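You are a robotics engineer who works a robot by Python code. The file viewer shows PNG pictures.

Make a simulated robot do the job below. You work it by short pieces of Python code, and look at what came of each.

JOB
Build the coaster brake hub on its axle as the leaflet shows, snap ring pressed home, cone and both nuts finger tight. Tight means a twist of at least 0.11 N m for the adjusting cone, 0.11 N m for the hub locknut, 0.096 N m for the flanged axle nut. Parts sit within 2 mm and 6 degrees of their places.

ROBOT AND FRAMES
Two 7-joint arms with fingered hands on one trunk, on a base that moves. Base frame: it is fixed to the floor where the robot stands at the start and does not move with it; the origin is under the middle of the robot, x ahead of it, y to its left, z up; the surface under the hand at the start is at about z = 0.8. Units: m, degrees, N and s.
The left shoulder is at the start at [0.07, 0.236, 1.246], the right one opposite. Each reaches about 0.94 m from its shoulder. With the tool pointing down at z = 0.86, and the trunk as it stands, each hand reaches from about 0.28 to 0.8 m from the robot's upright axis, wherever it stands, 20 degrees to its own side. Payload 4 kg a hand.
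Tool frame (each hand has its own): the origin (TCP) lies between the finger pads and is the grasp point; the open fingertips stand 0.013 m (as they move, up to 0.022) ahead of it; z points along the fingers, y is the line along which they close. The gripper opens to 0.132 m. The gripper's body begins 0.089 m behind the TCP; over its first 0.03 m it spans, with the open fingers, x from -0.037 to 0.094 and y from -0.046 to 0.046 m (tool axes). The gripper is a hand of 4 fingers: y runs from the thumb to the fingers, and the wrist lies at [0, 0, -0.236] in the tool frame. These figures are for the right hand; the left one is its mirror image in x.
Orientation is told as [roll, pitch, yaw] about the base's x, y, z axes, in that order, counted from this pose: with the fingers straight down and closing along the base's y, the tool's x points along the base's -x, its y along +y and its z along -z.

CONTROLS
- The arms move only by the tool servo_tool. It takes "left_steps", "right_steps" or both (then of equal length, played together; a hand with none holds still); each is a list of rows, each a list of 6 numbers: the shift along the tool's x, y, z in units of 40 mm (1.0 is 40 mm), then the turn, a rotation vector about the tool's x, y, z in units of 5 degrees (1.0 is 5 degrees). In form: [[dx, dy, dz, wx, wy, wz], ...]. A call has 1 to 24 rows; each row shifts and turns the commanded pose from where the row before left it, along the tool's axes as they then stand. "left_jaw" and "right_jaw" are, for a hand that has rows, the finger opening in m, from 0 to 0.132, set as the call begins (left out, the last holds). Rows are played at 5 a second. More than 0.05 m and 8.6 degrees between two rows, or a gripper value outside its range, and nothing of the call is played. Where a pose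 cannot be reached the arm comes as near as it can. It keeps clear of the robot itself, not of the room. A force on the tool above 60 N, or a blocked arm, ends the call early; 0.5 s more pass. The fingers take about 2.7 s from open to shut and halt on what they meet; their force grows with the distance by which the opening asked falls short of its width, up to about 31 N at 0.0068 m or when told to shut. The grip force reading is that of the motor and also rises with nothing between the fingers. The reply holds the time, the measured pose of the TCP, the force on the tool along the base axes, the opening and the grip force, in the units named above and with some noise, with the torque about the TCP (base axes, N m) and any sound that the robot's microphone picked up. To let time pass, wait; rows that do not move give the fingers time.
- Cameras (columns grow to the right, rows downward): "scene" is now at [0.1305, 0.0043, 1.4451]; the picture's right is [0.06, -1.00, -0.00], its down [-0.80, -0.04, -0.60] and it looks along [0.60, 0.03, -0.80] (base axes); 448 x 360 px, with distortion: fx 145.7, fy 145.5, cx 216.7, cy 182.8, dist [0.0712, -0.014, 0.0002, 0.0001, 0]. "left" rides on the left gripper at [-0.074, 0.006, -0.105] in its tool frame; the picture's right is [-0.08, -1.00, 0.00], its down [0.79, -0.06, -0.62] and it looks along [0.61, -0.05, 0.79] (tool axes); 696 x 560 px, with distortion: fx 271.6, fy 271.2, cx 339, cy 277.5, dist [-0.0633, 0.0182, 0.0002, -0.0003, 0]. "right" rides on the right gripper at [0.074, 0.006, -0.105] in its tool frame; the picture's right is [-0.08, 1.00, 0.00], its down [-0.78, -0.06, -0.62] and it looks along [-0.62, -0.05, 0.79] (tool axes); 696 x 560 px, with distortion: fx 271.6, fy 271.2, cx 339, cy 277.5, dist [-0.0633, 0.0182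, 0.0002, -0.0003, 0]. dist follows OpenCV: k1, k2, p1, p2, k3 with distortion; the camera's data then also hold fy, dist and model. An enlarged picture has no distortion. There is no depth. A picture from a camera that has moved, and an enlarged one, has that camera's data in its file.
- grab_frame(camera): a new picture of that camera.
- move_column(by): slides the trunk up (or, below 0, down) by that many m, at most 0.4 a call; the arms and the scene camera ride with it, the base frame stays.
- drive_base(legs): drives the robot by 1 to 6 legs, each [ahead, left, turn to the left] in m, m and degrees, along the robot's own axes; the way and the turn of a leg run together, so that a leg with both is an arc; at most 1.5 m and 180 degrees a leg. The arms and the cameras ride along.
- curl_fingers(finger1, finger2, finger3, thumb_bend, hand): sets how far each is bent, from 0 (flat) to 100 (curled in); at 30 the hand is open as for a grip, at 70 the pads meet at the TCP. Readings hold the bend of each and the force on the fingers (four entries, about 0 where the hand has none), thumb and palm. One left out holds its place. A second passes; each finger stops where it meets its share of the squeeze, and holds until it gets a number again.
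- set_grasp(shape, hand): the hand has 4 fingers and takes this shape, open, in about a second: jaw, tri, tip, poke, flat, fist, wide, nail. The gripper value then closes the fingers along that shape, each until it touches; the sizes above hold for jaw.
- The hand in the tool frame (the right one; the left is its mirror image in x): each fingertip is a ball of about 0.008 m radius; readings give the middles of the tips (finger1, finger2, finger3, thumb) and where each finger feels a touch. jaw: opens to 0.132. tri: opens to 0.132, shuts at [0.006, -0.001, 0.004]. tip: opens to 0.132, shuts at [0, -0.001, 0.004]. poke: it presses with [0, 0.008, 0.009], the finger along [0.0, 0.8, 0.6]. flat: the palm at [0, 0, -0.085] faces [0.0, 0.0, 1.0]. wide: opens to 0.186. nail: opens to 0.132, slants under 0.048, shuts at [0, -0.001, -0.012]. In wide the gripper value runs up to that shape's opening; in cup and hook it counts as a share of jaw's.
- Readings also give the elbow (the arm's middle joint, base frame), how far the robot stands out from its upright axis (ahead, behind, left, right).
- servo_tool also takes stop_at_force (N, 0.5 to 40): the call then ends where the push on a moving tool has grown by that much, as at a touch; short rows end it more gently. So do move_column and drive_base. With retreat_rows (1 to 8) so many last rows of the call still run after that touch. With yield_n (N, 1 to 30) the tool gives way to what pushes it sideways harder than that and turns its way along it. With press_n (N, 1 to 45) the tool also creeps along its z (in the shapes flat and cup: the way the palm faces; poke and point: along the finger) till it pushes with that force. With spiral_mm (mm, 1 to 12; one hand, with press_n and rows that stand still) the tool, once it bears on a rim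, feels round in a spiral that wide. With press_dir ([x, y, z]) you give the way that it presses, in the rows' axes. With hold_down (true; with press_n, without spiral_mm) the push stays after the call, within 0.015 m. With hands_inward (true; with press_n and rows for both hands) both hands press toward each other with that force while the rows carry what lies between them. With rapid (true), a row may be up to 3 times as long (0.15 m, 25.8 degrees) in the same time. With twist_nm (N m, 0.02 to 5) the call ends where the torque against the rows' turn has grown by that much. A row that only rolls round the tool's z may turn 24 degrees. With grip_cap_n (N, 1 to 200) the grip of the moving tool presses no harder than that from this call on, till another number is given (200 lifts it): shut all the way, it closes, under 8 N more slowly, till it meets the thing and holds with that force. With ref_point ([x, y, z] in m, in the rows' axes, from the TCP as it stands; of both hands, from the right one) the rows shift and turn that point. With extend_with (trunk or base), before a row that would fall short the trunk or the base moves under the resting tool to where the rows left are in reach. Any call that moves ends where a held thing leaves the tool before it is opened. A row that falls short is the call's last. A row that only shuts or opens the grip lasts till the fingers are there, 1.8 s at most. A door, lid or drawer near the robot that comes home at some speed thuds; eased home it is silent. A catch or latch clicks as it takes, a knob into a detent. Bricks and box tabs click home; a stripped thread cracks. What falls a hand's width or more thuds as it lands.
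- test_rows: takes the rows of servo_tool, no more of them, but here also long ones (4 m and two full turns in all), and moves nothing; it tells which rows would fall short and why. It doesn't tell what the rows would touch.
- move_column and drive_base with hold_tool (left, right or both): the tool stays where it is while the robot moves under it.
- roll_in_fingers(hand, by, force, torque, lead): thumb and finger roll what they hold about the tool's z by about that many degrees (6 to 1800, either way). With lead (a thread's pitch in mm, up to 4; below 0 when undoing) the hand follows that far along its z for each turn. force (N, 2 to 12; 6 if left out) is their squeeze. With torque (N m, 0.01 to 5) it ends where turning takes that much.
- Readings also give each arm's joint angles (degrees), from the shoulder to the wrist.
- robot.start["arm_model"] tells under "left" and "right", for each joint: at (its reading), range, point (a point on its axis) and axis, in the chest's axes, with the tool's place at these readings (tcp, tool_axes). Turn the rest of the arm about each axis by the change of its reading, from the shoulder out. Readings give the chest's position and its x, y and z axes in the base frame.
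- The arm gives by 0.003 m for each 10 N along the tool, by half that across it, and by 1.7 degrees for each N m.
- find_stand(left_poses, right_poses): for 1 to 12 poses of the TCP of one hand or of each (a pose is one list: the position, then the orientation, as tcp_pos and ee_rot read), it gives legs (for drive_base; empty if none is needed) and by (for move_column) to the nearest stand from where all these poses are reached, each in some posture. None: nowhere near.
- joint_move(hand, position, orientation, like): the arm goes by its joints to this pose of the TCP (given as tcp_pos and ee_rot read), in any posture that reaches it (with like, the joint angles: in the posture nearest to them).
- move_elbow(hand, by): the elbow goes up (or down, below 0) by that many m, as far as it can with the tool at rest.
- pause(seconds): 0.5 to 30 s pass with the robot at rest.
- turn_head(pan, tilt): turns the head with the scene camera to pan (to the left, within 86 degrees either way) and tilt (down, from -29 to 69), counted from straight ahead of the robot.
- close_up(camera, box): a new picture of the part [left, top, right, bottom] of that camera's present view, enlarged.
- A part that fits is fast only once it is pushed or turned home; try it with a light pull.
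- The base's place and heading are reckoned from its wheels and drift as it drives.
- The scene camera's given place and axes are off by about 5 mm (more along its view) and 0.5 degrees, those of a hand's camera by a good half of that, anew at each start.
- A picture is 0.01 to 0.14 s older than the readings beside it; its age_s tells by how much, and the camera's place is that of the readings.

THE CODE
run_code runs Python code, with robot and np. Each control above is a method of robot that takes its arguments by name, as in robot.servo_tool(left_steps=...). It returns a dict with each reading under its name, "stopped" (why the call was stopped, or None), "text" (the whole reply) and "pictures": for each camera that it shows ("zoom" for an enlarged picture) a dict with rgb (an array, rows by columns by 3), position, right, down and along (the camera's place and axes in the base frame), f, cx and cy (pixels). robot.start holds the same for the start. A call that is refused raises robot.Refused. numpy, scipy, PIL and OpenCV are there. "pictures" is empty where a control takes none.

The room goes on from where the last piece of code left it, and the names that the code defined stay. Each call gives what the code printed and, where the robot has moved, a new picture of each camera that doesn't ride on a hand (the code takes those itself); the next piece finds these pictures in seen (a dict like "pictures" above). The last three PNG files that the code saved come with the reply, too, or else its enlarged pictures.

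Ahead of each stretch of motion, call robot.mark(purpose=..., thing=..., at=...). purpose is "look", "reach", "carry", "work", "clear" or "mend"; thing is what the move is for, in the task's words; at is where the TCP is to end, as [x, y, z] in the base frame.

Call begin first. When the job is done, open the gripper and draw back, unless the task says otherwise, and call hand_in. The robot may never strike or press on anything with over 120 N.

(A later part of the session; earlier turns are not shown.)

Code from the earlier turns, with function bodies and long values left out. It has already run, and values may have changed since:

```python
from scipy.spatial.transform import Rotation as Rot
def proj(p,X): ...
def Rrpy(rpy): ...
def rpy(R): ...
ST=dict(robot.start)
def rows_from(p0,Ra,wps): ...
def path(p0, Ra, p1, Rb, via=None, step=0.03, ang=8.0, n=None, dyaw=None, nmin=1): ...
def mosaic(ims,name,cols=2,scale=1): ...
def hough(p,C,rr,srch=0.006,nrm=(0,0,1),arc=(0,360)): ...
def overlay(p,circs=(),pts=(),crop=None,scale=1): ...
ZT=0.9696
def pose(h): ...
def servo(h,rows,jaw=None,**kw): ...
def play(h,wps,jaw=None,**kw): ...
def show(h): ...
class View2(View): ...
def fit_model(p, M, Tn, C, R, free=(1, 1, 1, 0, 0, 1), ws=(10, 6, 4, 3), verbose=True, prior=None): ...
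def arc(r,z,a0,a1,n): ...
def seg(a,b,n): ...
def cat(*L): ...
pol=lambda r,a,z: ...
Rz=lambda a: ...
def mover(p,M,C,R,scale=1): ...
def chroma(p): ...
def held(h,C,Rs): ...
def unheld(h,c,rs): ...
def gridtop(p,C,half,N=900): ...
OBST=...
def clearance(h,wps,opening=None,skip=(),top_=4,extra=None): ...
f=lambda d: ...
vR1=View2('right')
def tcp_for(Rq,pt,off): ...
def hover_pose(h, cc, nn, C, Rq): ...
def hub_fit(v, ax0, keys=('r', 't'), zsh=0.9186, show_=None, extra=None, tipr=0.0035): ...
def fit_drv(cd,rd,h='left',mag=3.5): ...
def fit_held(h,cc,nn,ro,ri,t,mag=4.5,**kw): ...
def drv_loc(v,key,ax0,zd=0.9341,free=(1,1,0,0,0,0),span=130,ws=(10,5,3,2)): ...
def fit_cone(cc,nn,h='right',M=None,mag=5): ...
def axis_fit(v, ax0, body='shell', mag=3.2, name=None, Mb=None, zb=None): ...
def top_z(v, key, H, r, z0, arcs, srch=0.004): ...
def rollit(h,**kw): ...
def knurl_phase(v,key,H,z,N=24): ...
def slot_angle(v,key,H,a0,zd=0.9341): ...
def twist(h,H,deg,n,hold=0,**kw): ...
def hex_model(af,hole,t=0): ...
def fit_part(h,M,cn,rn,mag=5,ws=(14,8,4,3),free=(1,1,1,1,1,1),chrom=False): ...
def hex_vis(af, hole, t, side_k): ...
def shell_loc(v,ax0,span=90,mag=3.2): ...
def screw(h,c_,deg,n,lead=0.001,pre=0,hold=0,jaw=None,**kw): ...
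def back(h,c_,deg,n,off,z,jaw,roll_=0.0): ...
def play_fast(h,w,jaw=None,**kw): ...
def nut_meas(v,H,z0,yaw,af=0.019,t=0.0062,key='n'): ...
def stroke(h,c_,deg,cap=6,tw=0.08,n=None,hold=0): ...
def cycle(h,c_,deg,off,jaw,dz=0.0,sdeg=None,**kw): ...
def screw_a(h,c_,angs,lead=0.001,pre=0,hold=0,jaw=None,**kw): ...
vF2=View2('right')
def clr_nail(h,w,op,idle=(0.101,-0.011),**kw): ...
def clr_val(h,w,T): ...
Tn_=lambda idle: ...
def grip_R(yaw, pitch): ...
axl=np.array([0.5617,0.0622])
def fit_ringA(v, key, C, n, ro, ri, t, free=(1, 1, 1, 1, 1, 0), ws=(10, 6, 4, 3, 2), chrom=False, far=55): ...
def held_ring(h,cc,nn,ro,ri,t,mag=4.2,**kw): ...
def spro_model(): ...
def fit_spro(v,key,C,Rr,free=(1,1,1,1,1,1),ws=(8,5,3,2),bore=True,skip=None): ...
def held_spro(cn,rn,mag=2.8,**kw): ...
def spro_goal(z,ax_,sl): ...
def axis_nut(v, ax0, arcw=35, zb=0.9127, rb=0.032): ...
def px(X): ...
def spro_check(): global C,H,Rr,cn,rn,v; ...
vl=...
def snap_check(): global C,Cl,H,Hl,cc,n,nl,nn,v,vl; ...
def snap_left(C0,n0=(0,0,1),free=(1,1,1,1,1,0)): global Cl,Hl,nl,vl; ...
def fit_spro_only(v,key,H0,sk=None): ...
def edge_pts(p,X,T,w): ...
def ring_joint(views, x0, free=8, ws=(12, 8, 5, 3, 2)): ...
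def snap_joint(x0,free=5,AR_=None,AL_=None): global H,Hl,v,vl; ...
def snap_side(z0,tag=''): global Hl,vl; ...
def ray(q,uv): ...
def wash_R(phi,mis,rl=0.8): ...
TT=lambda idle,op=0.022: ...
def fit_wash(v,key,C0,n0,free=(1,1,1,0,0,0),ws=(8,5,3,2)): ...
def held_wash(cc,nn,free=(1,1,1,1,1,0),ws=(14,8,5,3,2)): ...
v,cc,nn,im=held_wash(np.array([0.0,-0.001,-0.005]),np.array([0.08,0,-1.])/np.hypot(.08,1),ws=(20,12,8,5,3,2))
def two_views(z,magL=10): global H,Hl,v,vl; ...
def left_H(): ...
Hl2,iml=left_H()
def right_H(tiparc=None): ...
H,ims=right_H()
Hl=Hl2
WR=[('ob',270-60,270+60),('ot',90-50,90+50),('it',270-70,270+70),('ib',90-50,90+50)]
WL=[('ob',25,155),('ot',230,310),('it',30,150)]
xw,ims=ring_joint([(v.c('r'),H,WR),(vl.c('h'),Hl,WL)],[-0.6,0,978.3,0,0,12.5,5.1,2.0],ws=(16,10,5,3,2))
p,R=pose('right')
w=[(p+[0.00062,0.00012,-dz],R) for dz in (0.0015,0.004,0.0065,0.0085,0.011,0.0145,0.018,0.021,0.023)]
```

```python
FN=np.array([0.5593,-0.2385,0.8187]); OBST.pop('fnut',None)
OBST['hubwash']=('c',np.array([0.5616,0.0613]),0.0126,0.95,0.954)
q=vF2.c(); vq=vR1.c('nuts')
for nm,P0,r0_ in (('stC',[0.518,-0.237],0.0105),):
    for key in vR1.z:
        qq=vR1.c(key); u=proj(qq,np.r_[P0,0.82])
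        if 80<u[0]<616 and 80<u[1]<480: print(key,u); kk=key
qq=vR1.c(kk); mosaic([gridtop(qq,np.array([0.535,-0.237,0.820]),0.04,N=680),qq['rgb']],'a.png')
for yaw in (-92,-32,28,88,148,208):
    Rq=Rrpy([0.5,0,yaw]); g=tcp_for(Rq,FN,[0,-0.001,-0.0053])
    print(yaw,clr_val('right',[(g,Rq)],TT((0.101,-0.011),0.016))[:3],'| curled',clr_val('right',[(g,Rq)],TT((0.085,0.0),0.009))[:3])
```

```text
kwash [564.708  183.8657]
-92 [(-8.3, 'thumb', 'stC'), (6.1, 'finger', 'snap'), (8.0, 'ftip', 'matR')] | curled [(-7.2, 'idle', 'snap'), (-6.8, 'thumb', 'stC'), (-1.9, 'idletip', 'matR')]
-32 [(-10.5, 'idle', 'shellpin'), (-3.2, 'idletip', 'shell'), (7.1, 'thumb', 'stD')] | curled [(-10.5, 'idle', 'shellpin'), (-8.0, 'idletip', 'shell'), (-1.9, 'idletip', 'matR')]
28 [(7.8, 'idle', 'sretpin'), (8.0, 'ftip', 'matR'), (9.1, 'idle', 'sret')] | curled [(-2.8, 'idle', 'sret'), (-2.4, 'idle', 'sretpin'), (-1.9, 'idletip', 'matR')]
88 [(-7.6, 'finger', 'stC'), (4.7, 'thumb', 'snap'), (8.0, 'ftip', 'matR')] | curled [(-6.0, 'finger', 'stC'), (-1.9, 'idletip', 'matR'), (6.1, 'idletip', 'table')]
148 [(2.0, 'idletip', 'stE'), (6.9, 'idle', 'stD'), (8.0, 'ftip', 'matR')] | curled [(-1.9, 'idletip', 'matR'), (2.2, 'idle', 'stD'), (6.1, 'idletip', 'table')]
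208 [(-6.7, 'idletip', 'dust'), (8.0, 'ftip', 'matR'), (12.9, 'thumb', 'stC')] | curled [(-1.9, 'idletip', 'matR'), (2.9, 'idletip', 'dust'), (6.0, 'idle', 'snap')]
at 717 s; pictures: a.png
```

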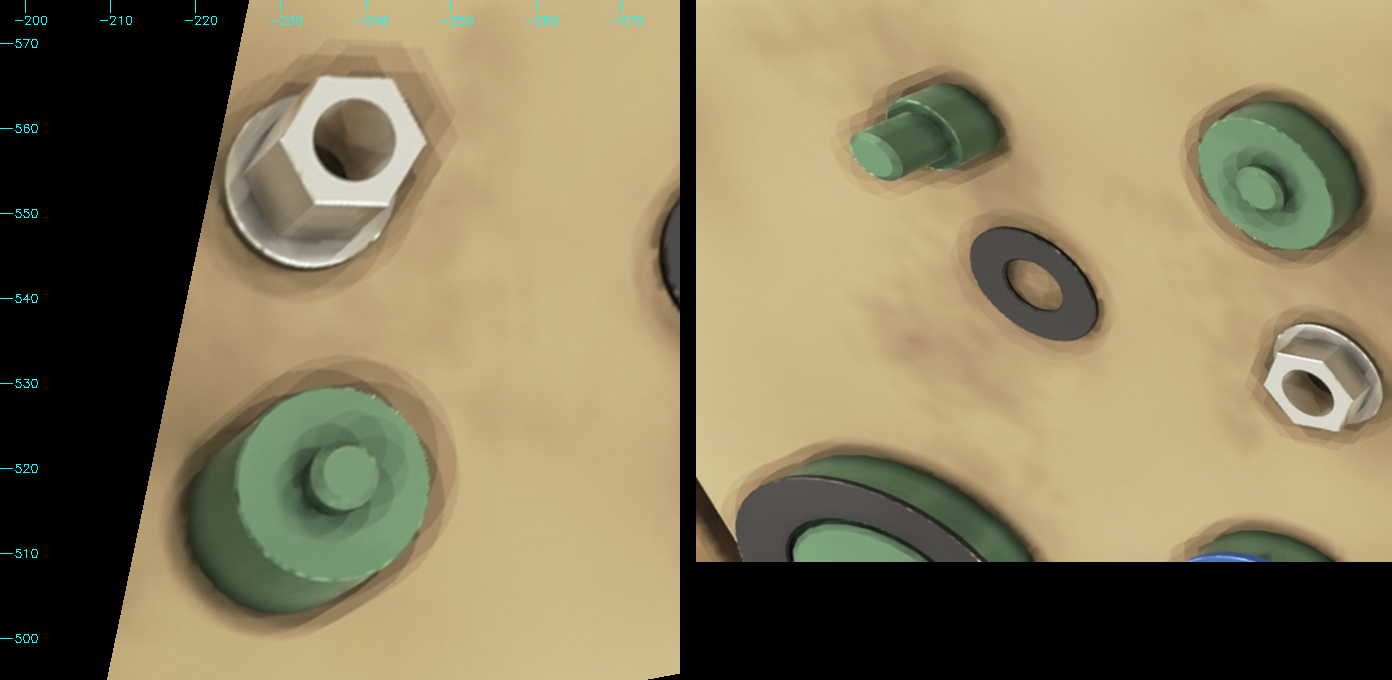

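```python
OBST['stC']=('c',np.array([0.518,-0.2362]),0.0113,0.8,0.8205); OBST['stCpin']=('c',np.array([0.518,-0.2362]),0.004,0.8,0.824)
Rf=Rrpy([0.5,0,148]); g=tcp_for(Rf,FN,[0,-0.001,-0.0053]); hv=g+[0,0,0.02]
p,R=pose('right'); up=[(p+[0,0,-0.0006],R),(p+[0,0,0.003],R),(p+[0,0,0.014],R),(p+[0,0,0.030],R)]
w=path(up[-1][0],R,hv,Rf,via=[p+[0,-0.012,0.045],[0.56,-0.12,0.95],hv+[0,0.003,0.04]],n=18)
clr_nail('right',up[1:],0.029); clr_nail('right',w,0.016,top_=5)
rt=robot.test_rows(right_steps=rows_from(p,R,[up[-1]]+w+[(g,Rf)])); print(rt['text'])
```

```text
clear: [('hubwash', np.float64(4.7), 0, 'ttip'), ('hubnut', np.float64(7.3), 0, 'ttip'), ('axle', np.float64(8.1), 0, 'ttip'), ('hubcone', np.float64(11.3), 0, 'ttip')]
clear: [('stE', np.float64(10.3), 17, 'idletip'), ('stD', np.float64(16.8), 17, 'idle'), ('axle', np.float64(23.0), 0, 'ttip'), ('stC', np.float64(25.7), 17, 'ftip'), ('matR', np.float64(26.8), 17, 'ttip')]
every row is in reach
right fingertips at the last pose, as now bent (base frame): [[0.535, -0.323, 0.812], [0.55, -0.255, 0.825], [0.496, -0.298, 0.812], [0.569, -0.224, 0.826]]
at 717 s; pictures: scene
```

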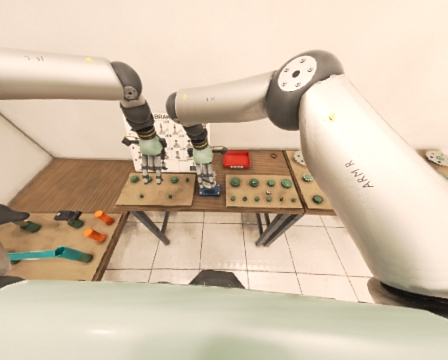

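```python
robot.mark(purpose='clear',thing='axle washer',at=list(up[-1][0]))
r=play('right',up,0.029); print(r['stopped'],[l for l in r['text'].split('\n') if 'heard' in l])
robot.mark(purpose='reach',thing='flanged axle nut',at=list(g))
r=play('right',w+[w[-1]],0.015); show('right')
v=View2('right'); v.at('n',FN,8); q=v.c('n')
HM=hex_model(0.015,0.0049); 
C,r_=hough(q,FN,(0.0047,0.0052),srch=0.004); print(C,r_)
C,Rr=fit_model(q,*HM,C,Rz(88-90),free=(1,1,0,0,0,1),ws=(12,6,3,2)); im=mover(q,HM[0],C,Rr)
cn,rn=held('right',C,Rr); print('in hand',cn*1000)
vl=View2('left'); vl.at('h',np.r_[axl,0.953],10); ql=vl.c('h'); M=cat(arc(0.01247,-0.002,25,155,30),arc(0.01247,0,215,240,8),arc(0.01247,0,300,325,8))
Cw,Rw_=fit_model(ql,*M,Hl+[0,0,0.954],np.eye(3),free=(1,0,1,0,1,0),ws=(8,4,3,2)); print('washer',Cw-Hl)
mosaic([im,mover(ql,M[0],Cw,Rw_)[::-1,::-1]],'a.png')
```

```text
None []
t 724.0 stop None | pos [0.5593, -0.2397, 0.8331] rot [0.6, 0.1, 147.8] F [-0.4, 0.3, -0.1] M [0.01, 0.01, 0.01] open 0.0157 grip 0.1
   tips [[0.0228, 0.1031, -0.0121], [0.0008, 0.015, -0.0108], [-0.0229, 0.1031, -0.012], [0.0, -0.018, -0.0128]] ff [0.0, 0.0, 0.0, 0.0, 0.1, 0.0] q [101.1, 33.0, -127.0, 91.1, -59.5, 8.5, -90.4]
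   >> right joints allow a turn about the tool's z of: [270.0, -90.0]
   est [ 0.5592 -0.2396  0.8332] [  0.58   0.08 147.84] inn [ 0.6 -0.3 -0.3] [-0.14 -0.03 -0.2 ]
[ 0.5579 -0.2367  0.8187] 0.0048000000000000004
C [ 0.5581 -0.2367  0.8187] rpy [0.  0.  0.9] med px 0.75 108 / 108
in hand [-2.4948 -1.3059 14.961 ]
C [0.5624 0.0622 0.9538] rpy [ 0.  -0.1  0. ] med px 0.02 44 / 46
washer [0.0008 0.     0.9543]
at 724 s; pictures: scene, a.png
```

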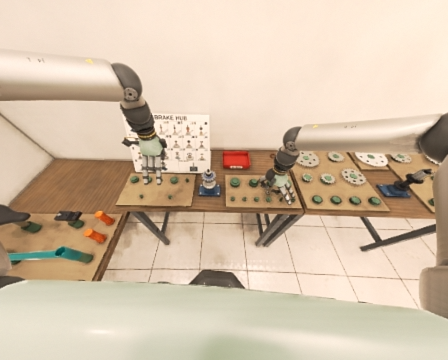

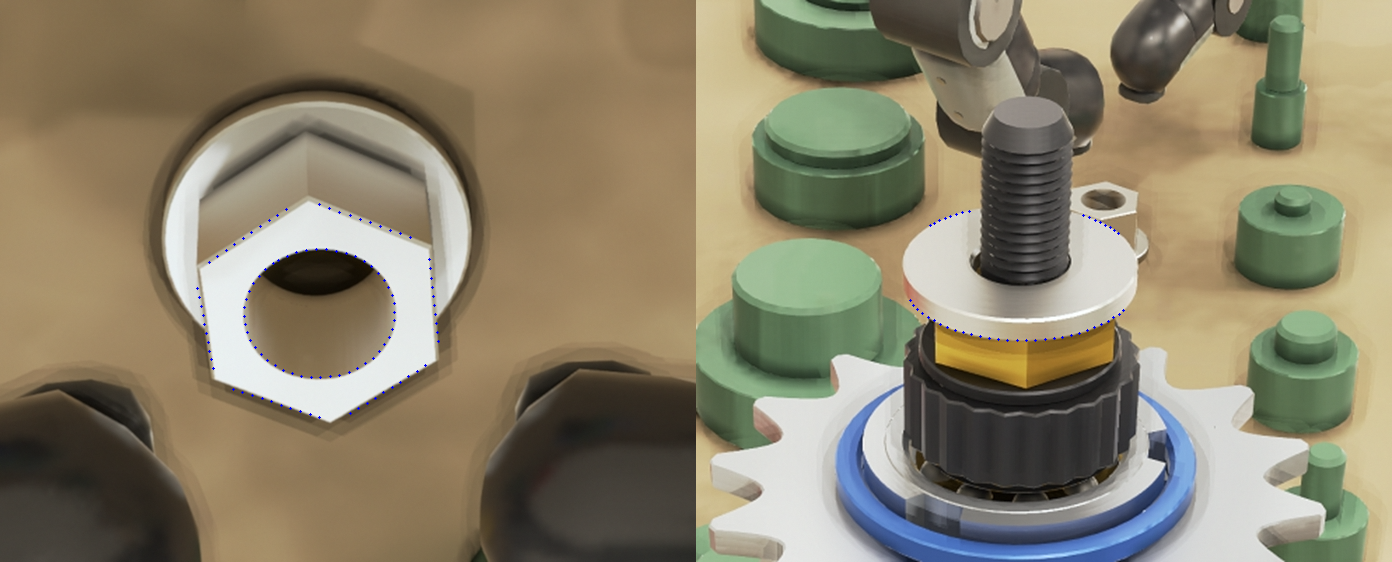

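```python
vN1=v; FN=C.copy(); RN=Rr.copy()
Rf=Rrpy([0.6,0,150.7]); g=tcp_for(Rf,FN,[0,-0.0011,-0.0053]); p,R=pose('right')
w=[(np.r_[(p+(g-p)*min(1,2*f))[:2],p[2]+(g[2]-p[2])*f],Rot.from_rotvec(Rot.from_matrix(Rf@R.T).as_rotvec()*min(1,2*f)).as_matrix()@R) for f in (0.15,0.4,0.65,0.85,0.96,1,1)]
r=play('right',w,stop_at_force=2.5); show('right')
v=View2('right'); v.at('n',FN,8); q=v.c('n')
HV=hex_vis(0.015,0.0049,0.009,0)
k=np.ones(len(HM[0]),bool); 
C,Rr=fit_model(q,*HM,FN,RN,free=(1,1,0,0,0,1),ws=(14,6,3,2)); im=mover(q,HM[0],C,Rr); cn,rn=held('right',C,Rr); print('in hand',cn*1000)
# flange's near lower edge gives the height of the top over the mat
az=150.7+180; Mf=cat(arc(0.0100,0,az-60,az+60,30)); 
for vv_,Cc in ((vN1,FN),(v,C)):
    for rf in (0.0100,0.0105):
        Cf,_=fit_model(vv_.c('n'),*cat(arc(rf,0,az-75,az+75,30)),np.r_[Cc[:2],0.808],np.eye(3),free=(0,0,1,0,0,0),ws=(14,6,3,2),verbose=True)
mosaic([im,v.full],'a.png')
```

```text
t 725.6 stop None | pos [0.5571, -0.2379, 0.8132] rot [0.9, -0.1, 150.6] F [-0.8, -0.2, 0.1] M [-0.02, 0.02, 0.04] open 0.0157 grip 0.0
   tips [[0.0228, 0.1031, -0.0121], [0.0008, 0.015, -0.0108], [-0.0229, 0.1031, -0.012], [0.0, -0.018, -0.0128]] ff [0.0, 0.1, 0.1, 0.1, 0.1, 0.0] q [99.0, 32.2, -127.9, 89.8, -57.7, 7.6, -93.3]
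   >> right joints allow a turn about the tool's z of: [270.0, -80.0]
   est [ 0.5574 -0.2378  0.8133] [  0.72  -0.04 150.66] inn [-0.4 -0.2 -0.2] [-0.21  0.23 -0.1 ]
C [ 0.5578 -0.2365  0.8187] rpy [ 0.   0.  -1.4] med px 0.82 102 / 108
in hand [-0.2455 -1.366  -5.4346]
C [ 0.5581 -0.2367  0.8082] rpy [0. 0. 0.] med px 0.51 28 / 30
C [ 0.5581 -0.2367  0.8092] rpy [0. 0. 0.] med px 0.47 30 / 30
C [ 0.5578 -0.2365  0.8082] rpy [0. 0. 0.] med px 0.52 23 / 30
C [ 0.5578 -0.2365  0.8091] rpy [0. 0. 0.] med px 0.53 30 / 30
at 726 s; pictures: scene, a.png
```

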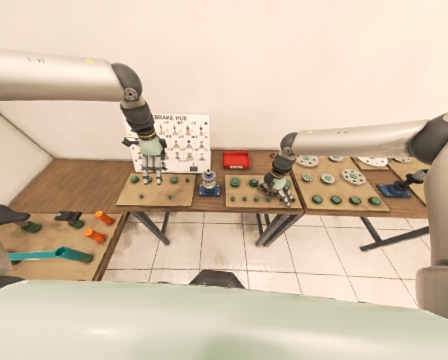

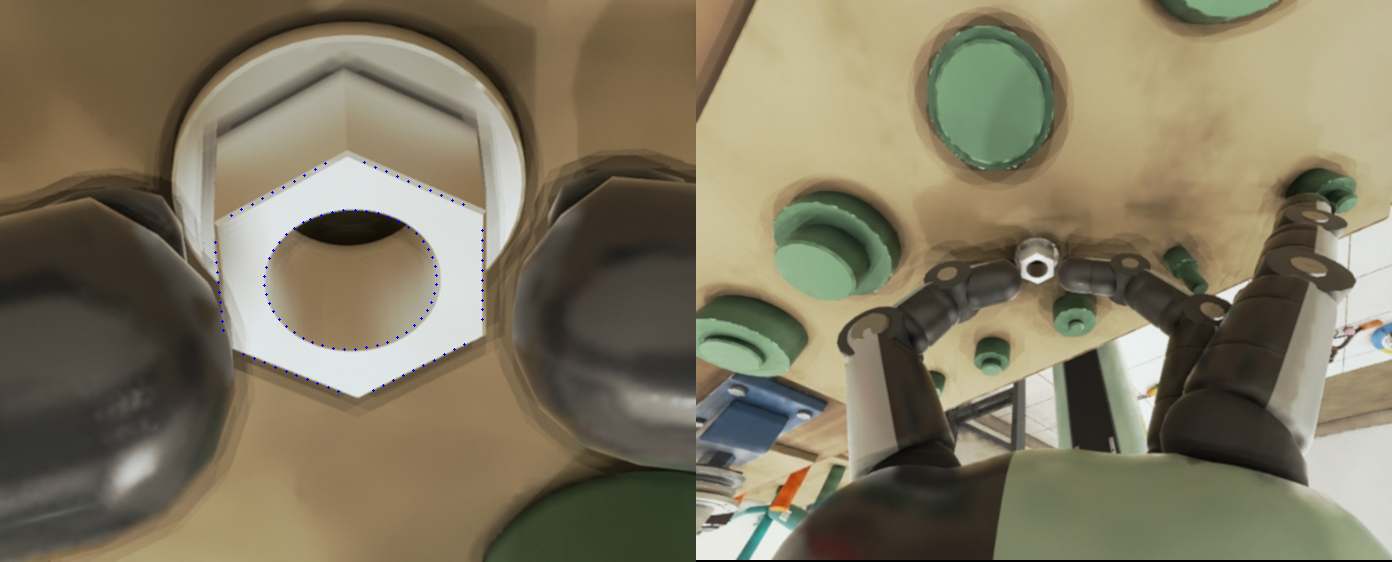

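```python
r=servo('right',[[0,-0.0005/0.04,0,0,0,0]]+[np.zeros(6)]*3,0.002,grip_cap_n=5); show('right')
tc=ST['right_touch']
if tc[1] and tc[3] and ST['right_opening']>0.006:
    robot.mark(purpose='carry',thing='flanged axle nut',at=[0.5616,0.0622,0.963])
    p,R=pose('right'); r=play('right',[(p+[0,0,dz],R) for dz in (0.002,0.006,0.012,0.02,0.028)]); show('right')
def fnut_model(az,hideflats=True):
    # object frame: corners at 30+60k deg, top face z=0; az = direction of the camera
    rc=0.015/np.sqrt(3); L=[arc(0.0049,0,0,355,40)]
    for k in range(6):
        mid=(60+60*k-az+180)%360-180; a,b=np.array(pol(rc,30+60*k,0)),np.array(pol(rc,90+60*k,0))
        if 60<abs(mid)<120 and hideflats: continue
        L.append(seg(a*.8+b*.2,a*.2+b*.8,8))
    L.append(arc(0.0100,-0.0105,az-60,az+60,30)); return cat(*L)
def held_nut(cn,rn,ws=(16,8,4,3,2)):
    v=View2('right'); C,Rr=unheld('right',cn,rn); v.at('n',C-[0,0,0.003],7); q=v.c('n'); d=Rr.T@(q['position']-C); az=np.degrees(np.arctan2(d[1],d[0]))
    M=fnut_model(az); C,Rr=fit_model(q,*M,C,Rr,free=(1,1,1,1,1,1),ws=ws); cn,rn=held('right',C,Rr); print('in hand',cn*1000,rn[:,2]); return v,cn,rn,mover(q,M[0],C,Rr)
v,cn,rn,im=held_nut(cn,rn); mosaic([im,v.full],'a.png')
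```

```text
t 727.3 stop None | pos [0.5558, -0.2389, 0.8134] rot [0.9, -0.1, 150.6] F [0.9, 0.7, 2.0] M [-0.04, 0.05, 0.02] open 0.0101 grip 5.5
   tips [[0.0227, 0.0897, -0.0019], [0.0008, 0.0117, -0.0104], [-0.0233, 0.0871, -0.0013], [0.0002, -0.015, -0.0126]] ff [0.2, 3.3, 0.9, 0.0, 3.9, 0.0] q [99.1, 32.2, -127.8, 89.9, -57.7, 7.6, -93.3]
   >> right_touch: [-, [0.0003, 0.0074, -0.0048], [-0.0229, 0.0868, 0.0055], [0.0002, -0.0073, -0.0049]]
   >> right joints allow a turn about the tool's z of: [270.0, -80.0]
   est [ 0.5572 -0.2378  0.8133] [  0.79  -0.07 150.62] inn [-1.8 -1.4  0.1] [-0.11  0.11 -0.03]
t 728.7 stop None | pos [0.5574, -0.2373, 0.8414] rot [0.8, -0.1, 150.6] F [0.0, -1.2, 0.7] M [-0.02, 0.03, 0.0] open 0.0088 grip 5.0
   tips [[0.0232, 0.0838, 0.0008], [0.0008, 0.0117, -0.0104], [-0.0226, 0.0833, 0.0006], [0.0, -0.0143, -0.0128]] ff [0.0, 3.6, 0.0, 0.0, 3.6, 0.1] q [102.0, 33.2, -126.8, 91.9, -60.2, 8.9, -92.7]
   >> right_touch: [-, [0.0015, 0.006, -0.0041], -, [0.0001, -0.0095, -0.0056]]
   >> right joints allow a turn about the tool's z of: [270.0, -80.0]
   est [ 0.5572 -0.2377  0.8413] [  0.8   -0.08 150.61] inn [0.2 0.5 0.1] [ 0.01  0.03 -0.02]
C [ 0.5582 -0.2367  0.8463] rpy [-0.1  0.9  5.8] med px 0.5 95 / 102
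in hand [ 0.3862 -1.1068 -5.004 ] [ 0.0104  0.0036 -0.9999]
at 729 s; pictures: scene, a.png
```

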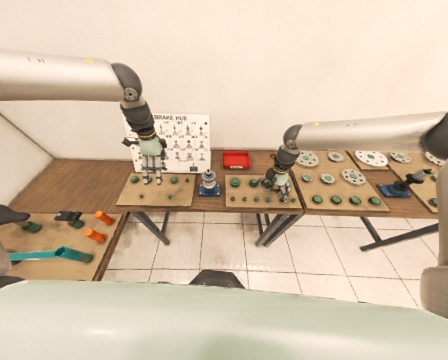

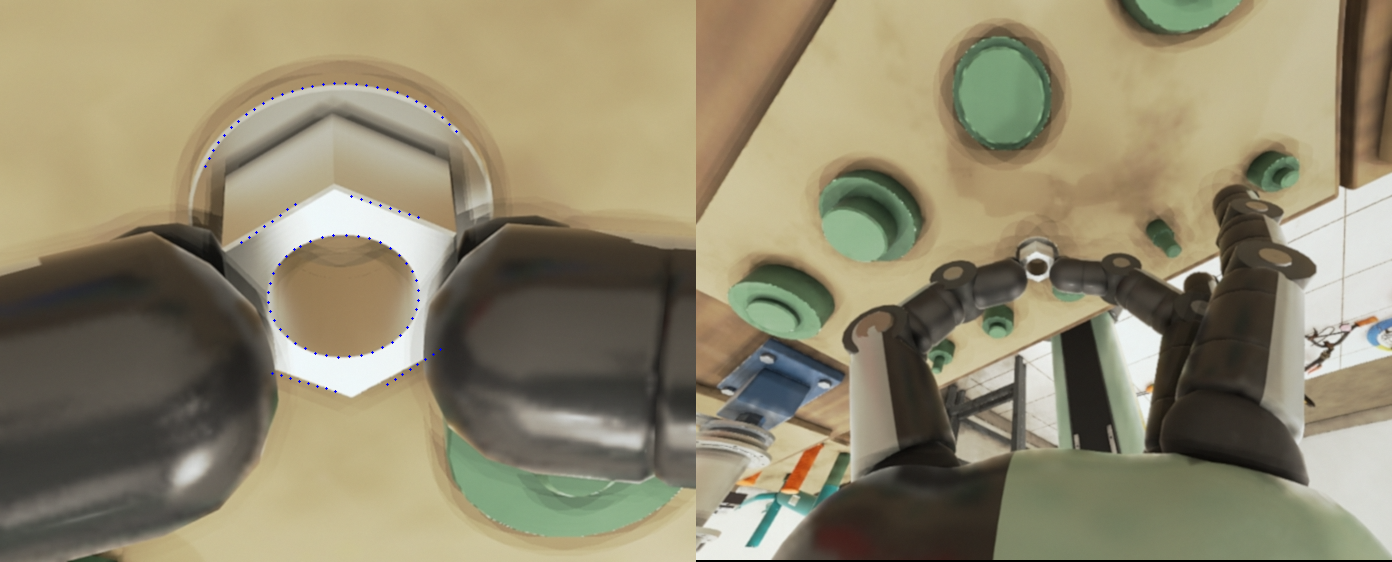

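```python
cc=cn.copy(); goal,Rq=hover_pose('right',cc,np.array([0.005,0.002,-1.]),np.r_[axl,0.9875],Rrpy([0,0,155])); print(goal,rpy(Rq))
p,R=pose('right'); w=path(p,R,goal,Rq,via=[p+[0,0,0.04],[0.56,-0.06,0.995],goal+[0,-0.004,0.016]],n=20)
clearance('right',w,None,extra=(np.array([[0,-0.001,0.003]]),np.array([0.0105]))); rt=robot.test_rows(right_steps=rows_from(p,R,w)); print(rt['text'][:60])
if 'every row is in reach' in rt['text']:
    r=play('right',w+[w[-1]]); show('right')
    two_views(0.980); mosaic([v.z['r'],v.z['sp'],vl.z['h']['rgb'][::-1,::-1]],'a.png')
```

```text
[0.5609 0.0613 0.9825] [  0.1146   0.2865 155.0003]
clear: [('axle', np.float64(-0.6), 19, 'load'), ('stD', np.float64(12.7), 0, 'idletip'), ('hubwash', np.float64(15.0), 19, 'load'), ('hubnut', np.float64(17.0), 19, 'load')]
every row is in reach
right fingertips at the last pose, as 
t 734.0 stop None | pos [0.5596, 0.0598, 0.9828] rot [0.0, 0.4, 155.0] F [0.2, 0.3, -0.1] M [0.0, 0.01, 0.02] open 0.0087 grip 4.8
   tips [[0.0225, 0.0835, 0.0026], [0.0008, 0.0117, -0.0104], [-0.0226, 0.0833, 0.0006], [-0.0007, -0.0153, -0.013]] ff [0.1, 4.0, 0.1, 0.1, 4.1, 0.1] q [111.6, -4.9, -115.0, 73.6, -70.1, 27.5, -76.3]
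   >> right_touch: [-, [0.001, 0.0069, -0.0036], -, [0.0003, -0.0075, -0.0042]]
   >> right joints allow a turn about the tool's z of: [250.0, -120.0]
   est [0.5599 0.0602 0.9827] [  0.03   0.37 155.  ] inn [-1.3 -1.5  0.3] [ 0.06 -0.15  0.  ]
at 734 s; pictures: scene, a.png
```

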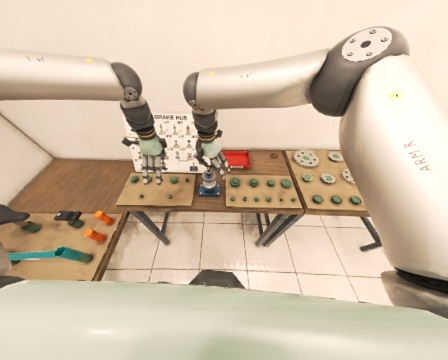

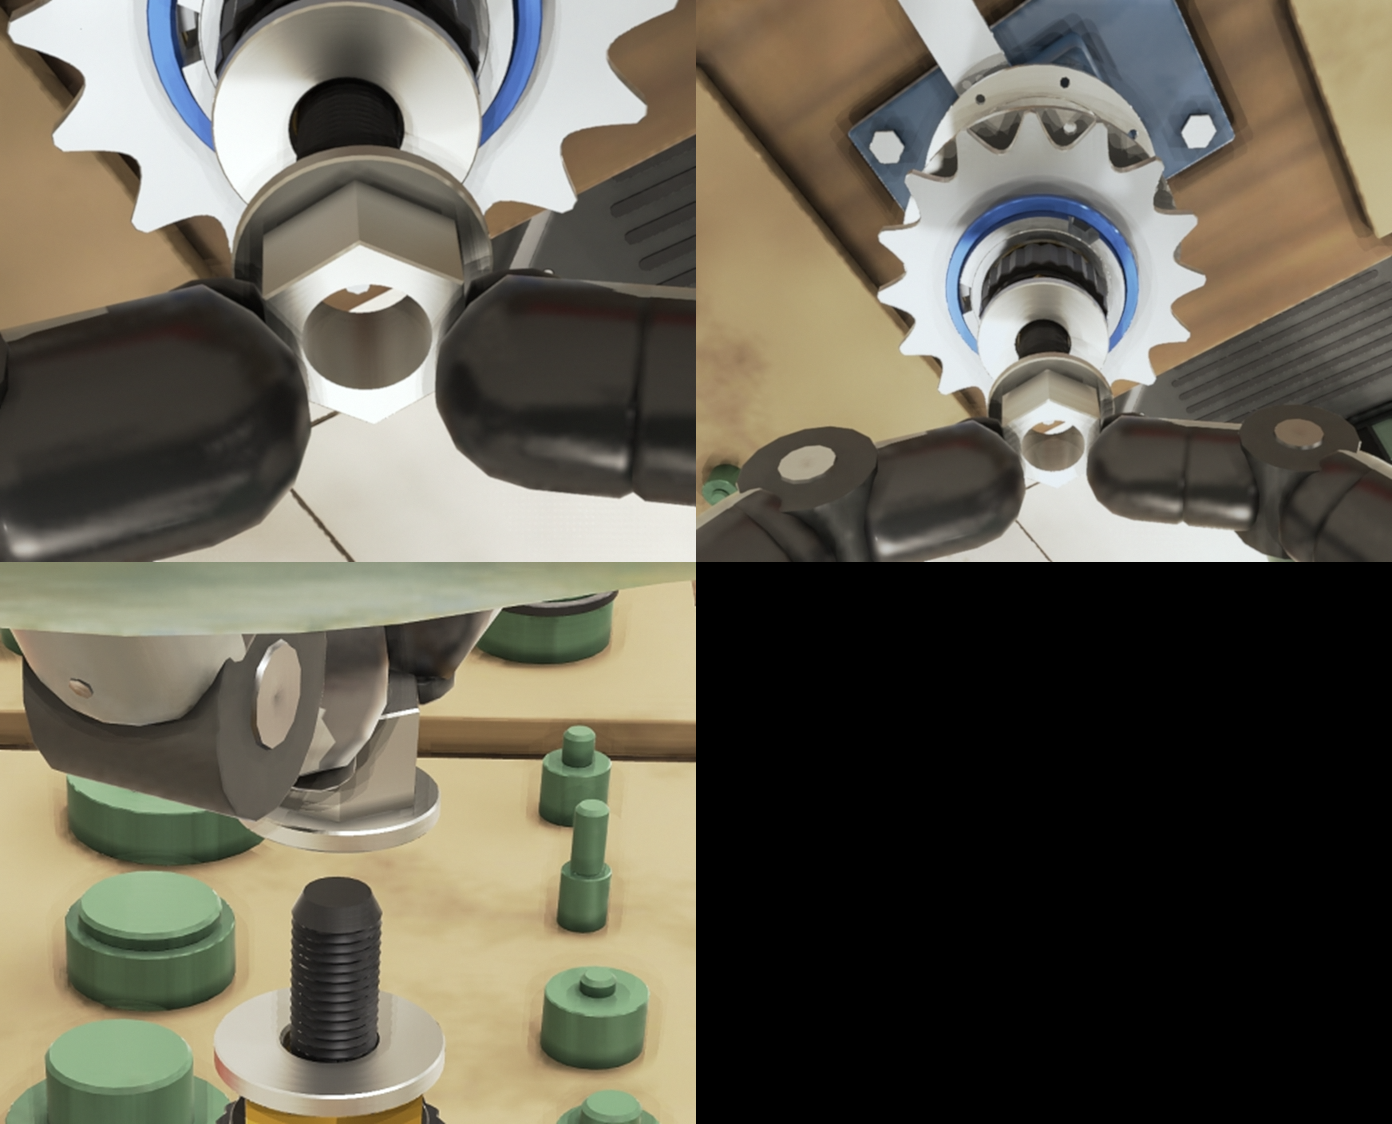

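```python
def nut_offsets(ztop,flange=True):
    global cn,rn
    q=v.c('r'); o=q['position']; az=np.degrees(np.arctan2(*(o[:2]-axl)[::-1])); e1=np.array([np.cos(np.radians(az+90)),np.sin(np.radians(az+90))])
    qs=v.c('sp'); M=cat(arc(0.0201,-0.00245,az-60,az+60,30),arc(0.0201,-0.0003,az+80,az+110,8),arc(0.0201,-0.0003,az-110,az-80,8))
    Cs,_=fit_model(chroma(qs),*M,np.r_[axl,0.9324],np.eye(3),free=(1,1,0,0,0,0),ws=(12,6,3,2),verbose=False)
    Ma=cat(*[seg(pol(0.00475,az+s*87,0.9555),pol(0.00475,az+s*87,0.9595),8) for s in (-1,1)])
    C,Rr=unheld('right',cn,rn); d=Rr.T@(o-C); Mn=fnut_model(np.degrees(np.arctan2(d[1],d[0]))); C,Rr=fit_model(q,*Mn,C,Rr,free=(1,1,1,1,1,1),ws=(10,6,4,3,2),verbose=False); cn,rn=held('right',C,Rr)
    Cb=C-Rr[:,2]*0.0105
    ql=vl.c('h'); Mf=cat(arc(0.0100,0,60,175,30)); Cl,Rl_=fit_model(ql,*Mf,Hl+[Cb[0]-Cs[0],0,ztop-0.0105],np.eye(3),free=(1,0,1,0,0,0),ws=(20,10,5,3,2),verbose=False)
    print('right: nut bottom - ring',((Cb[:2]-Cs[:2])*1000).round(2),'lateral',round((Cb[:2]-Cs[:2])@e1*1000,2),'z',Cb[2].round(4),'n',Rr[:,2],'| left: x',round((Cl[0]-Hl[0])*1000,2),'z',round(Cl[2]-Hl[2],4))
    xo=(Cl[0]-Hl[0]); yo=((Cb[:2]-Cs[:2])@e1-xo*e1[0])/e1[1]; print('offset',round(xo*1000,2),round(yo*1000,2))
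    ax_im=overlay(q,[(np.r_[Cs[:2],0.9543],0.00475),(np.r_[Cs[:2],0.9543],0.01247)])
    return np.array([xo,yo,Cl[2]-Hl[2]]),[mover(q,Mn[0],C,Rr),ax_im,mover(ql,Mf[0],Cl,Rl_)[::-1,::-1]]
Hl,_=left_H(); off,ims=nut_offsets(0.9875); mosaic(ims,'a.png')
```

```text
right: nut bottom - ring [-0.88 -1.09] lateral -1.38 z 0.9763 n [-0.038  -0.0107  0.9992] | left: x -0.13 z 0.9777
offset -0.13 -1.51
at 734 s; pictures: a.png
```

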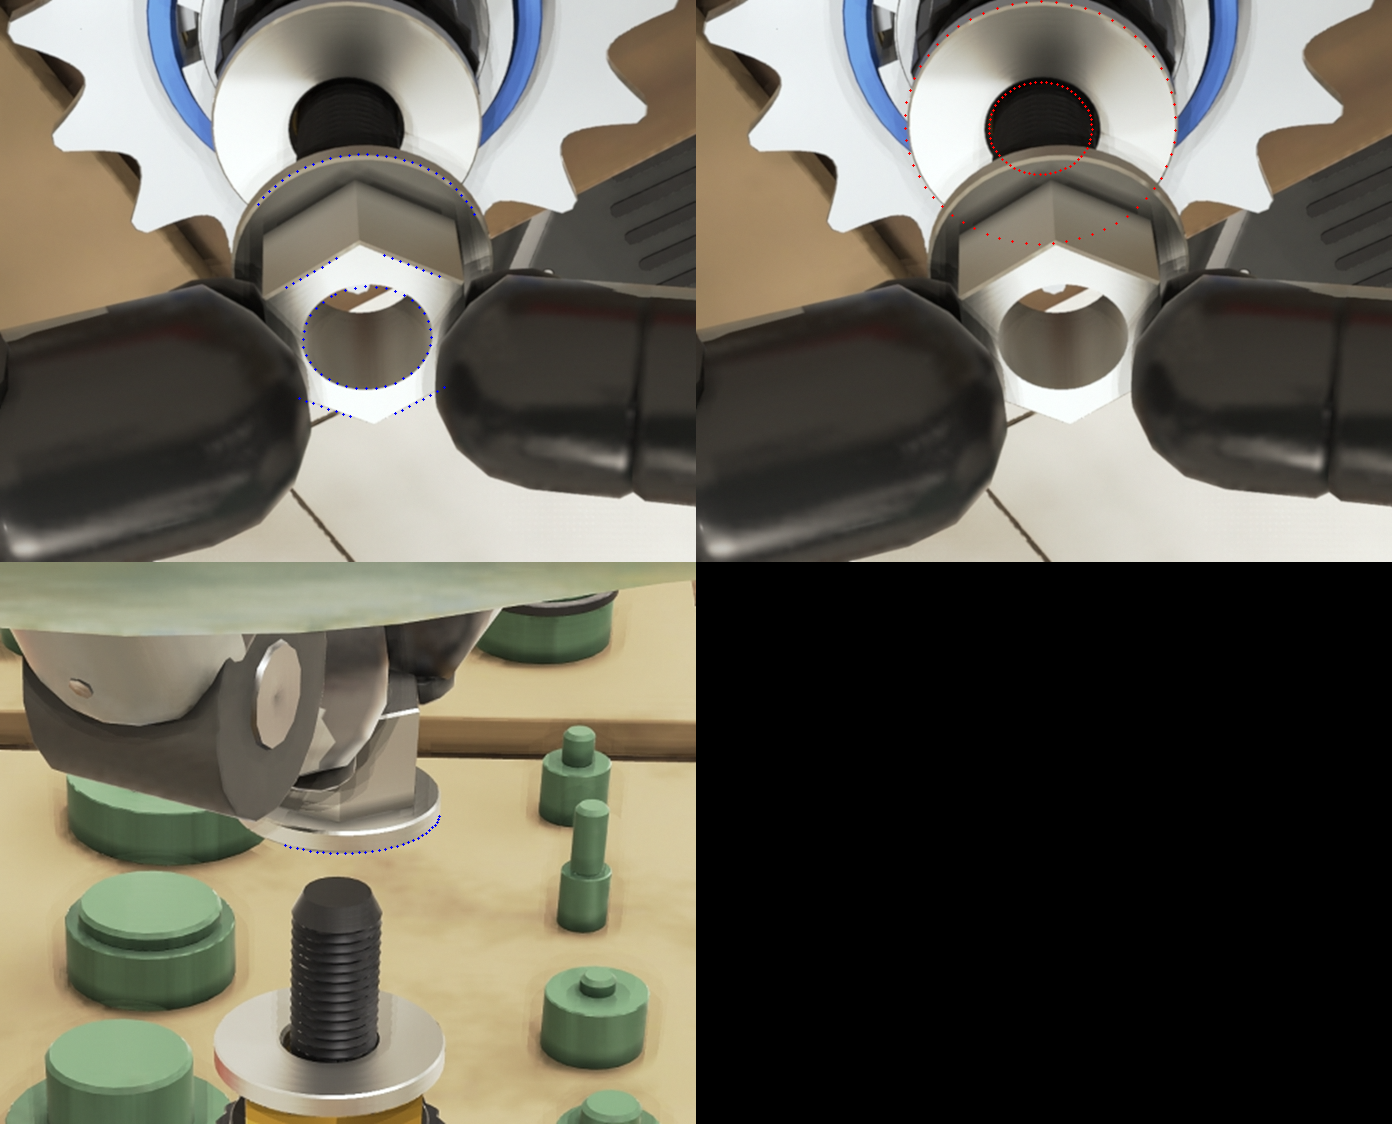

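```python
p,R=pose('right'); w=[(p+[0.00015,0.0014*min(1,dz/0.003),-dz],R) for dz in (0.0015,0.004,0.0062,0.008,0.0098,0.012,0.0145,0.0165,0.018,0.019,0.020,0.021)]
r=play('right',w,stop_at_force=2.5); show('right')
zt=0.9878+(pose('right')[0][2]-p[2]); print('expected top',zt)
two_views(zt); mosaic([v.z['r'],vl.z['h']['rgb'][::-1,::-1]],'a.png')
```

```text
t 736.9 stop stopped in row 12 (right hand): the force on the tool changed by as much as was asked; the commanded pose now lies on the row's line, as far along as the tool got | pos [0.5597, 0.0623, 0.9644] rot [0.1, 0.4, 155.0] F [-1.2, -0.6, 0.6] M [0.02, 0.01, -0.04] open 0.009 grip 5.2
   tips [[0.0225, 0.0835, 0.0026], [0.0008, 0.0117, -0.0104], [-0.0226, 0.0833, 0.0006], [0.0007, -0.0141, -0.0124]] ff [0.0, 4.6, 0.0, 0.0, 3.6, 0.0] q [109.7, -5.4, -115.7, 73.2, -69.1, 26.0, -76.0]
   >> right_touch: [-, [0.0016, 0.0071, -0.0034], -, [0.0013, -0.0087, -0.0038]]
   >> right joints allow a turn about the tool's z of: [250.0, -120.0]
   >> stopped in row 12 (right hand): the force on the tool changed by as much as was asked; the commanded pose now lies on the row's line, as far along as the tool got
   est [0.5599 0.062  0.9644] [  0.09   0.4  155.  ] inn [-0.3  0.5  2.9] [-0.07  0.04 -0.01]
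expected top 0.9696999639454086
at 737 s; pictures: scene, a.png
```

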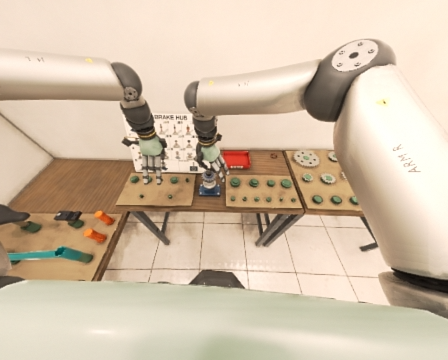

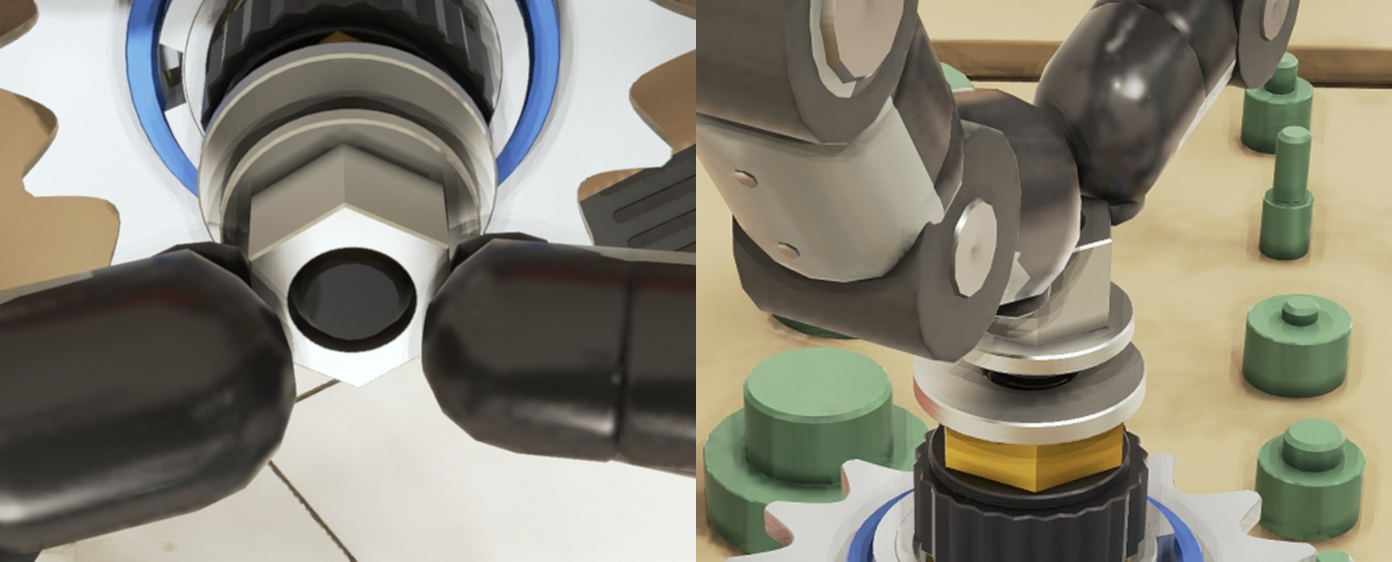

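```python
def flange_z(z0):
    global vl
    vl=View2('left'); vl.at('h',np.r_[axl,0.958],12); ql=vl.c('h'); Mf=cat(arc(0.0105,0,65,150,30))
    Cl,Rl_=fit_model(ql,*Mf,Hl+[0,0,z0],np.eye(3),free=(0,0,1,0,0,0),ws=(6,4,3,2),verbose=False); print('flange bottom',round(Cl[2]-Hl[2],5)); return Cl[2]-Hl[2],mover(ql,Mf[0],Cl,Rl_)[::-1,::-1]
zf,im0=flange_z(0.9586)
robot.mark(purpose='work',thing='flanged axle nut',at=[0.5615,0.0622,0.9595])
p,R=pose('right'); c_=p+R@np.array([0.0002,-0.0011,0]); print(c_)
c0=np.r_[c_[:2],0]; w=[(c0+Rz(-a)@(p-c0)-[0,0,0.001*a/360+0.0005],Rz(-a)@R) for a in [0,10,25]+list(np.linspace(43,240,11))]
r=play('right',w+[w[-1]],twist_nm=0.08); show('right'); turned=240
zf,im1=flange_z(zf-0.00067); v=View2('right'); v.at('r',np.r_[axl,0.966],6); mosaic([im0,im1,v.z['r']],'a.png')
```

```text
flange bottom 0.95882
[0.5603 0.0631 0.9645]
t 740.0 stop None | pos [0.5619, 0.0626, 0.9636] rot [0.0, 0.2, -84.7] F [0.1, -0.3, -0.9] M [-0.02, 0.03, 0.01] open 0.0091 grip 5.0
   tips [[0.0225, 0.0835, 0.0026], [0.0008, 0.0117, -0.0104], [-0.0226, 0.0833, 0.0006], [0.0007, -0.0153, -0.0117]] ff [0.0, 4.2, 0.0, 0.1, 4.2, 0.0] q [105.3, -4.4, -109.4, 70.0, -75.5, 21.1, 159.3]
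   >> right_touch: [-, [-0.0025, 0.0064, -0.0034], -, [0.0017, -0.0079, -0.0041]]
   >> right joints allow a turn about the tool's z of: [10.0, -360.0]
   est [0.5618 0.0627 0.9636] [  0.     0.21 -84.72] inn [ 0.5 -0.4  0.3] [-0.19  0.07  0.32]
flange bottom 0.95802
at 740 s; pictures: scene, a.png
```

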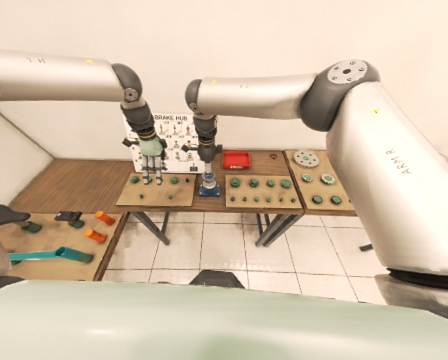

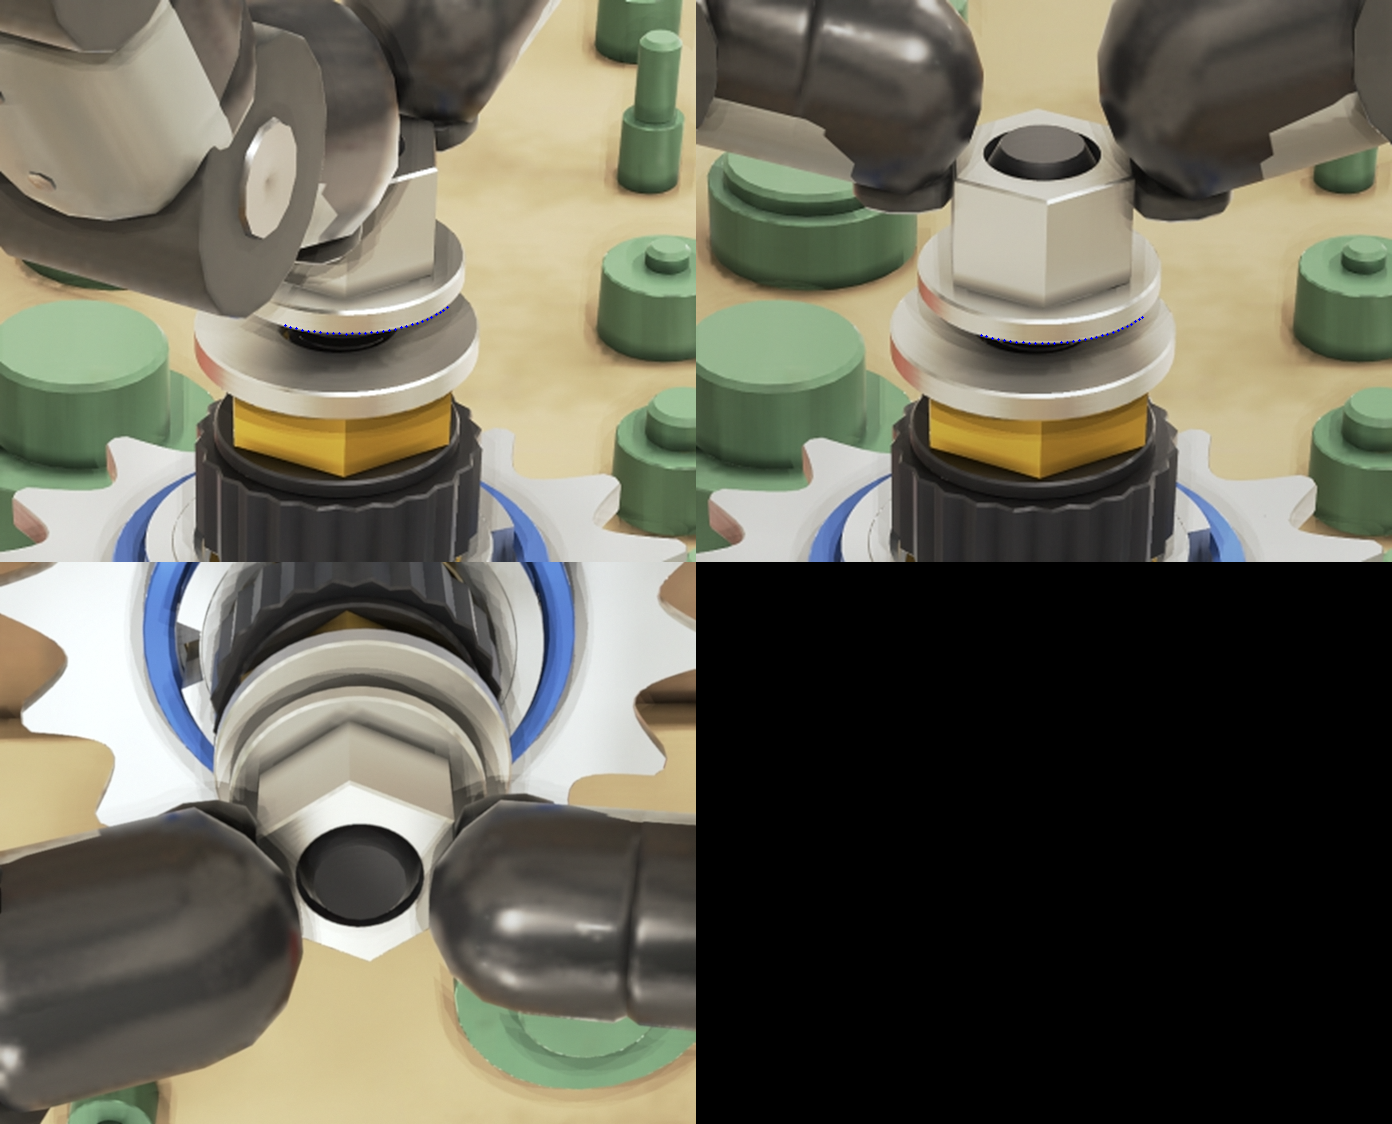

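```python
OFF=np.array([0.0002,-0.0011,0]); ims=[]
def cycle2(dz,corr_,sdeg=240,cap=6,tw=0.08,jaw=0.018):
    p,R=pose('right'); c_=p+R@OFF+np.r_[corr_,0]
    w=back('right',c_,240,12,OFF,p[2]+dz,jaw); r=play('right',w,jaw)
    print('back t',r['t'],r['stopped'],r['right_tcp_pos'],r['right_ee_rot'],'F',r['right_force'],'open',r['right_opening'])
    if r['stopped'] or sdeg==0: return r
    p,R=pose('right'); return stroke('right',p+R@OFF,sdeg,cap=cap,tw=tw,hold=2)
dz=-0.0005; cr=np.zeros(2)
for k in range(4):
    r=cycle2(dz,cr); turned+=240; z_old=zf; zf,im=flange_z(zf-0.00067); ims.append(im)
    F=np.array(r['right_force']); cr=np.clip(F[:2]*0.00015,-0.0006,0.0006); dz=float(np.clip((F[2]-1.5)*0.0003,-0.0006,0.001))
    if r['stopped'] or abs(z_old-zf-0.00067)>0.0004 or abs(F).max()>7: break
show('right'); print(turned); mosaic(ims,'a.png')
```

```text
back t 743.9 None [0.5599, 0.0617, 0.9638] [0.1, -0.1, 155.6] F [0.6, 0.7, -0.6] open 0.0179
stroke t 747.7 stop None [0.5628, 0.0624, 0.9624] [0.5, 0.2, -85.1] F [0.9, -2.9, 4.2] M [-0.03, 0.04, 0.02] open 0.0097 [0.1, 6.9, 0.0, 0.0, 6.6, 0.1]
flange bottom 0.95736
back t 752.5 None [0.5603, 0.062, 0.9619] [0.3, -0.2, 155.2] F [-0.5, -0.3, -0.4] open 0.0179
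stroke t 756.2 stop None [0.5616, 0.0616, 0.962] [0.4, -0.3, -85.1] F [2.9, -3.4, 3.6] M [-0.01, -0.03, 0.0] open 0.0089 [0.0, 7.1, 0.0, 0.0, 4.6, 0.0]
flange bottom 0.95666
back t 760.6 None [0.56, 0.0619, 0.9601] [-0.3, -0.3, 155.4] F [0.3, 0.0, -0.2] open 0.018
stroke t 764.4 stop None [0.563, 0.0616, 0.9621] [-0.3, -0.6, -85.2] F [-1.4, -3.6, 2.9] M [0.02, 0.02, -0.01] open 0.0095 [0.0, 5.3, 0.1, 0.0, 7.1, 0.0]
flange bottom 0.9558
back t 769.4 None [0.56, 0.0615, 0.961] [0.0, 0.1, 155.4] F [0.1, -0.1, -0.2] open 0.0182
stroke t 773.1 stop None [0.5617, 0.0612, 0.9616] [-0.1, -0.1, -84.9] F [1.1, -2.0, 3.5] M [-0.02, 0.02, 0.01] open 0.0093 [0.0, 6.5, 0.0, 0.0, 5.8, 0.0]
flange bottom 0.95547
t 773.1 stop None | pos [0.5617, 0.0612, 0.9616] rot [-0.1, -0.1, -84.9] F [1.1, -2.0, 3.5] M [-0.02, 0.02, 0.01] open 0.0093 grip 6.5
   tips [[0.023, 0.0815, 0.0031], [0.0003, 0.012, -0.011], [-0.023, 0.0774, 0.0029], [0.0009, -0.0143, -0.0137]] ff [0.0, 6.5, 0.0, 0.0, 5.8, 0.0] q [106.8, -4.8, -111.8, 70.6, -73.4, 23.2, 160.6]
   >> right_touch: [-, [-0.0008, 0.0056, -0.0054], -, [0.0027, -0.0089, -0.0036]]
   >> right joints allow a turn about the tool's z of: [10.0, -360.0]
   est [0.5617 0.0613 0.9614] [ -0.1   -0.09 -84.89] inn [-0.2 -1.   1.1] [-0.2   0.08 -0.27]
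1200
at 773 s; pictures: scene, a.png
```

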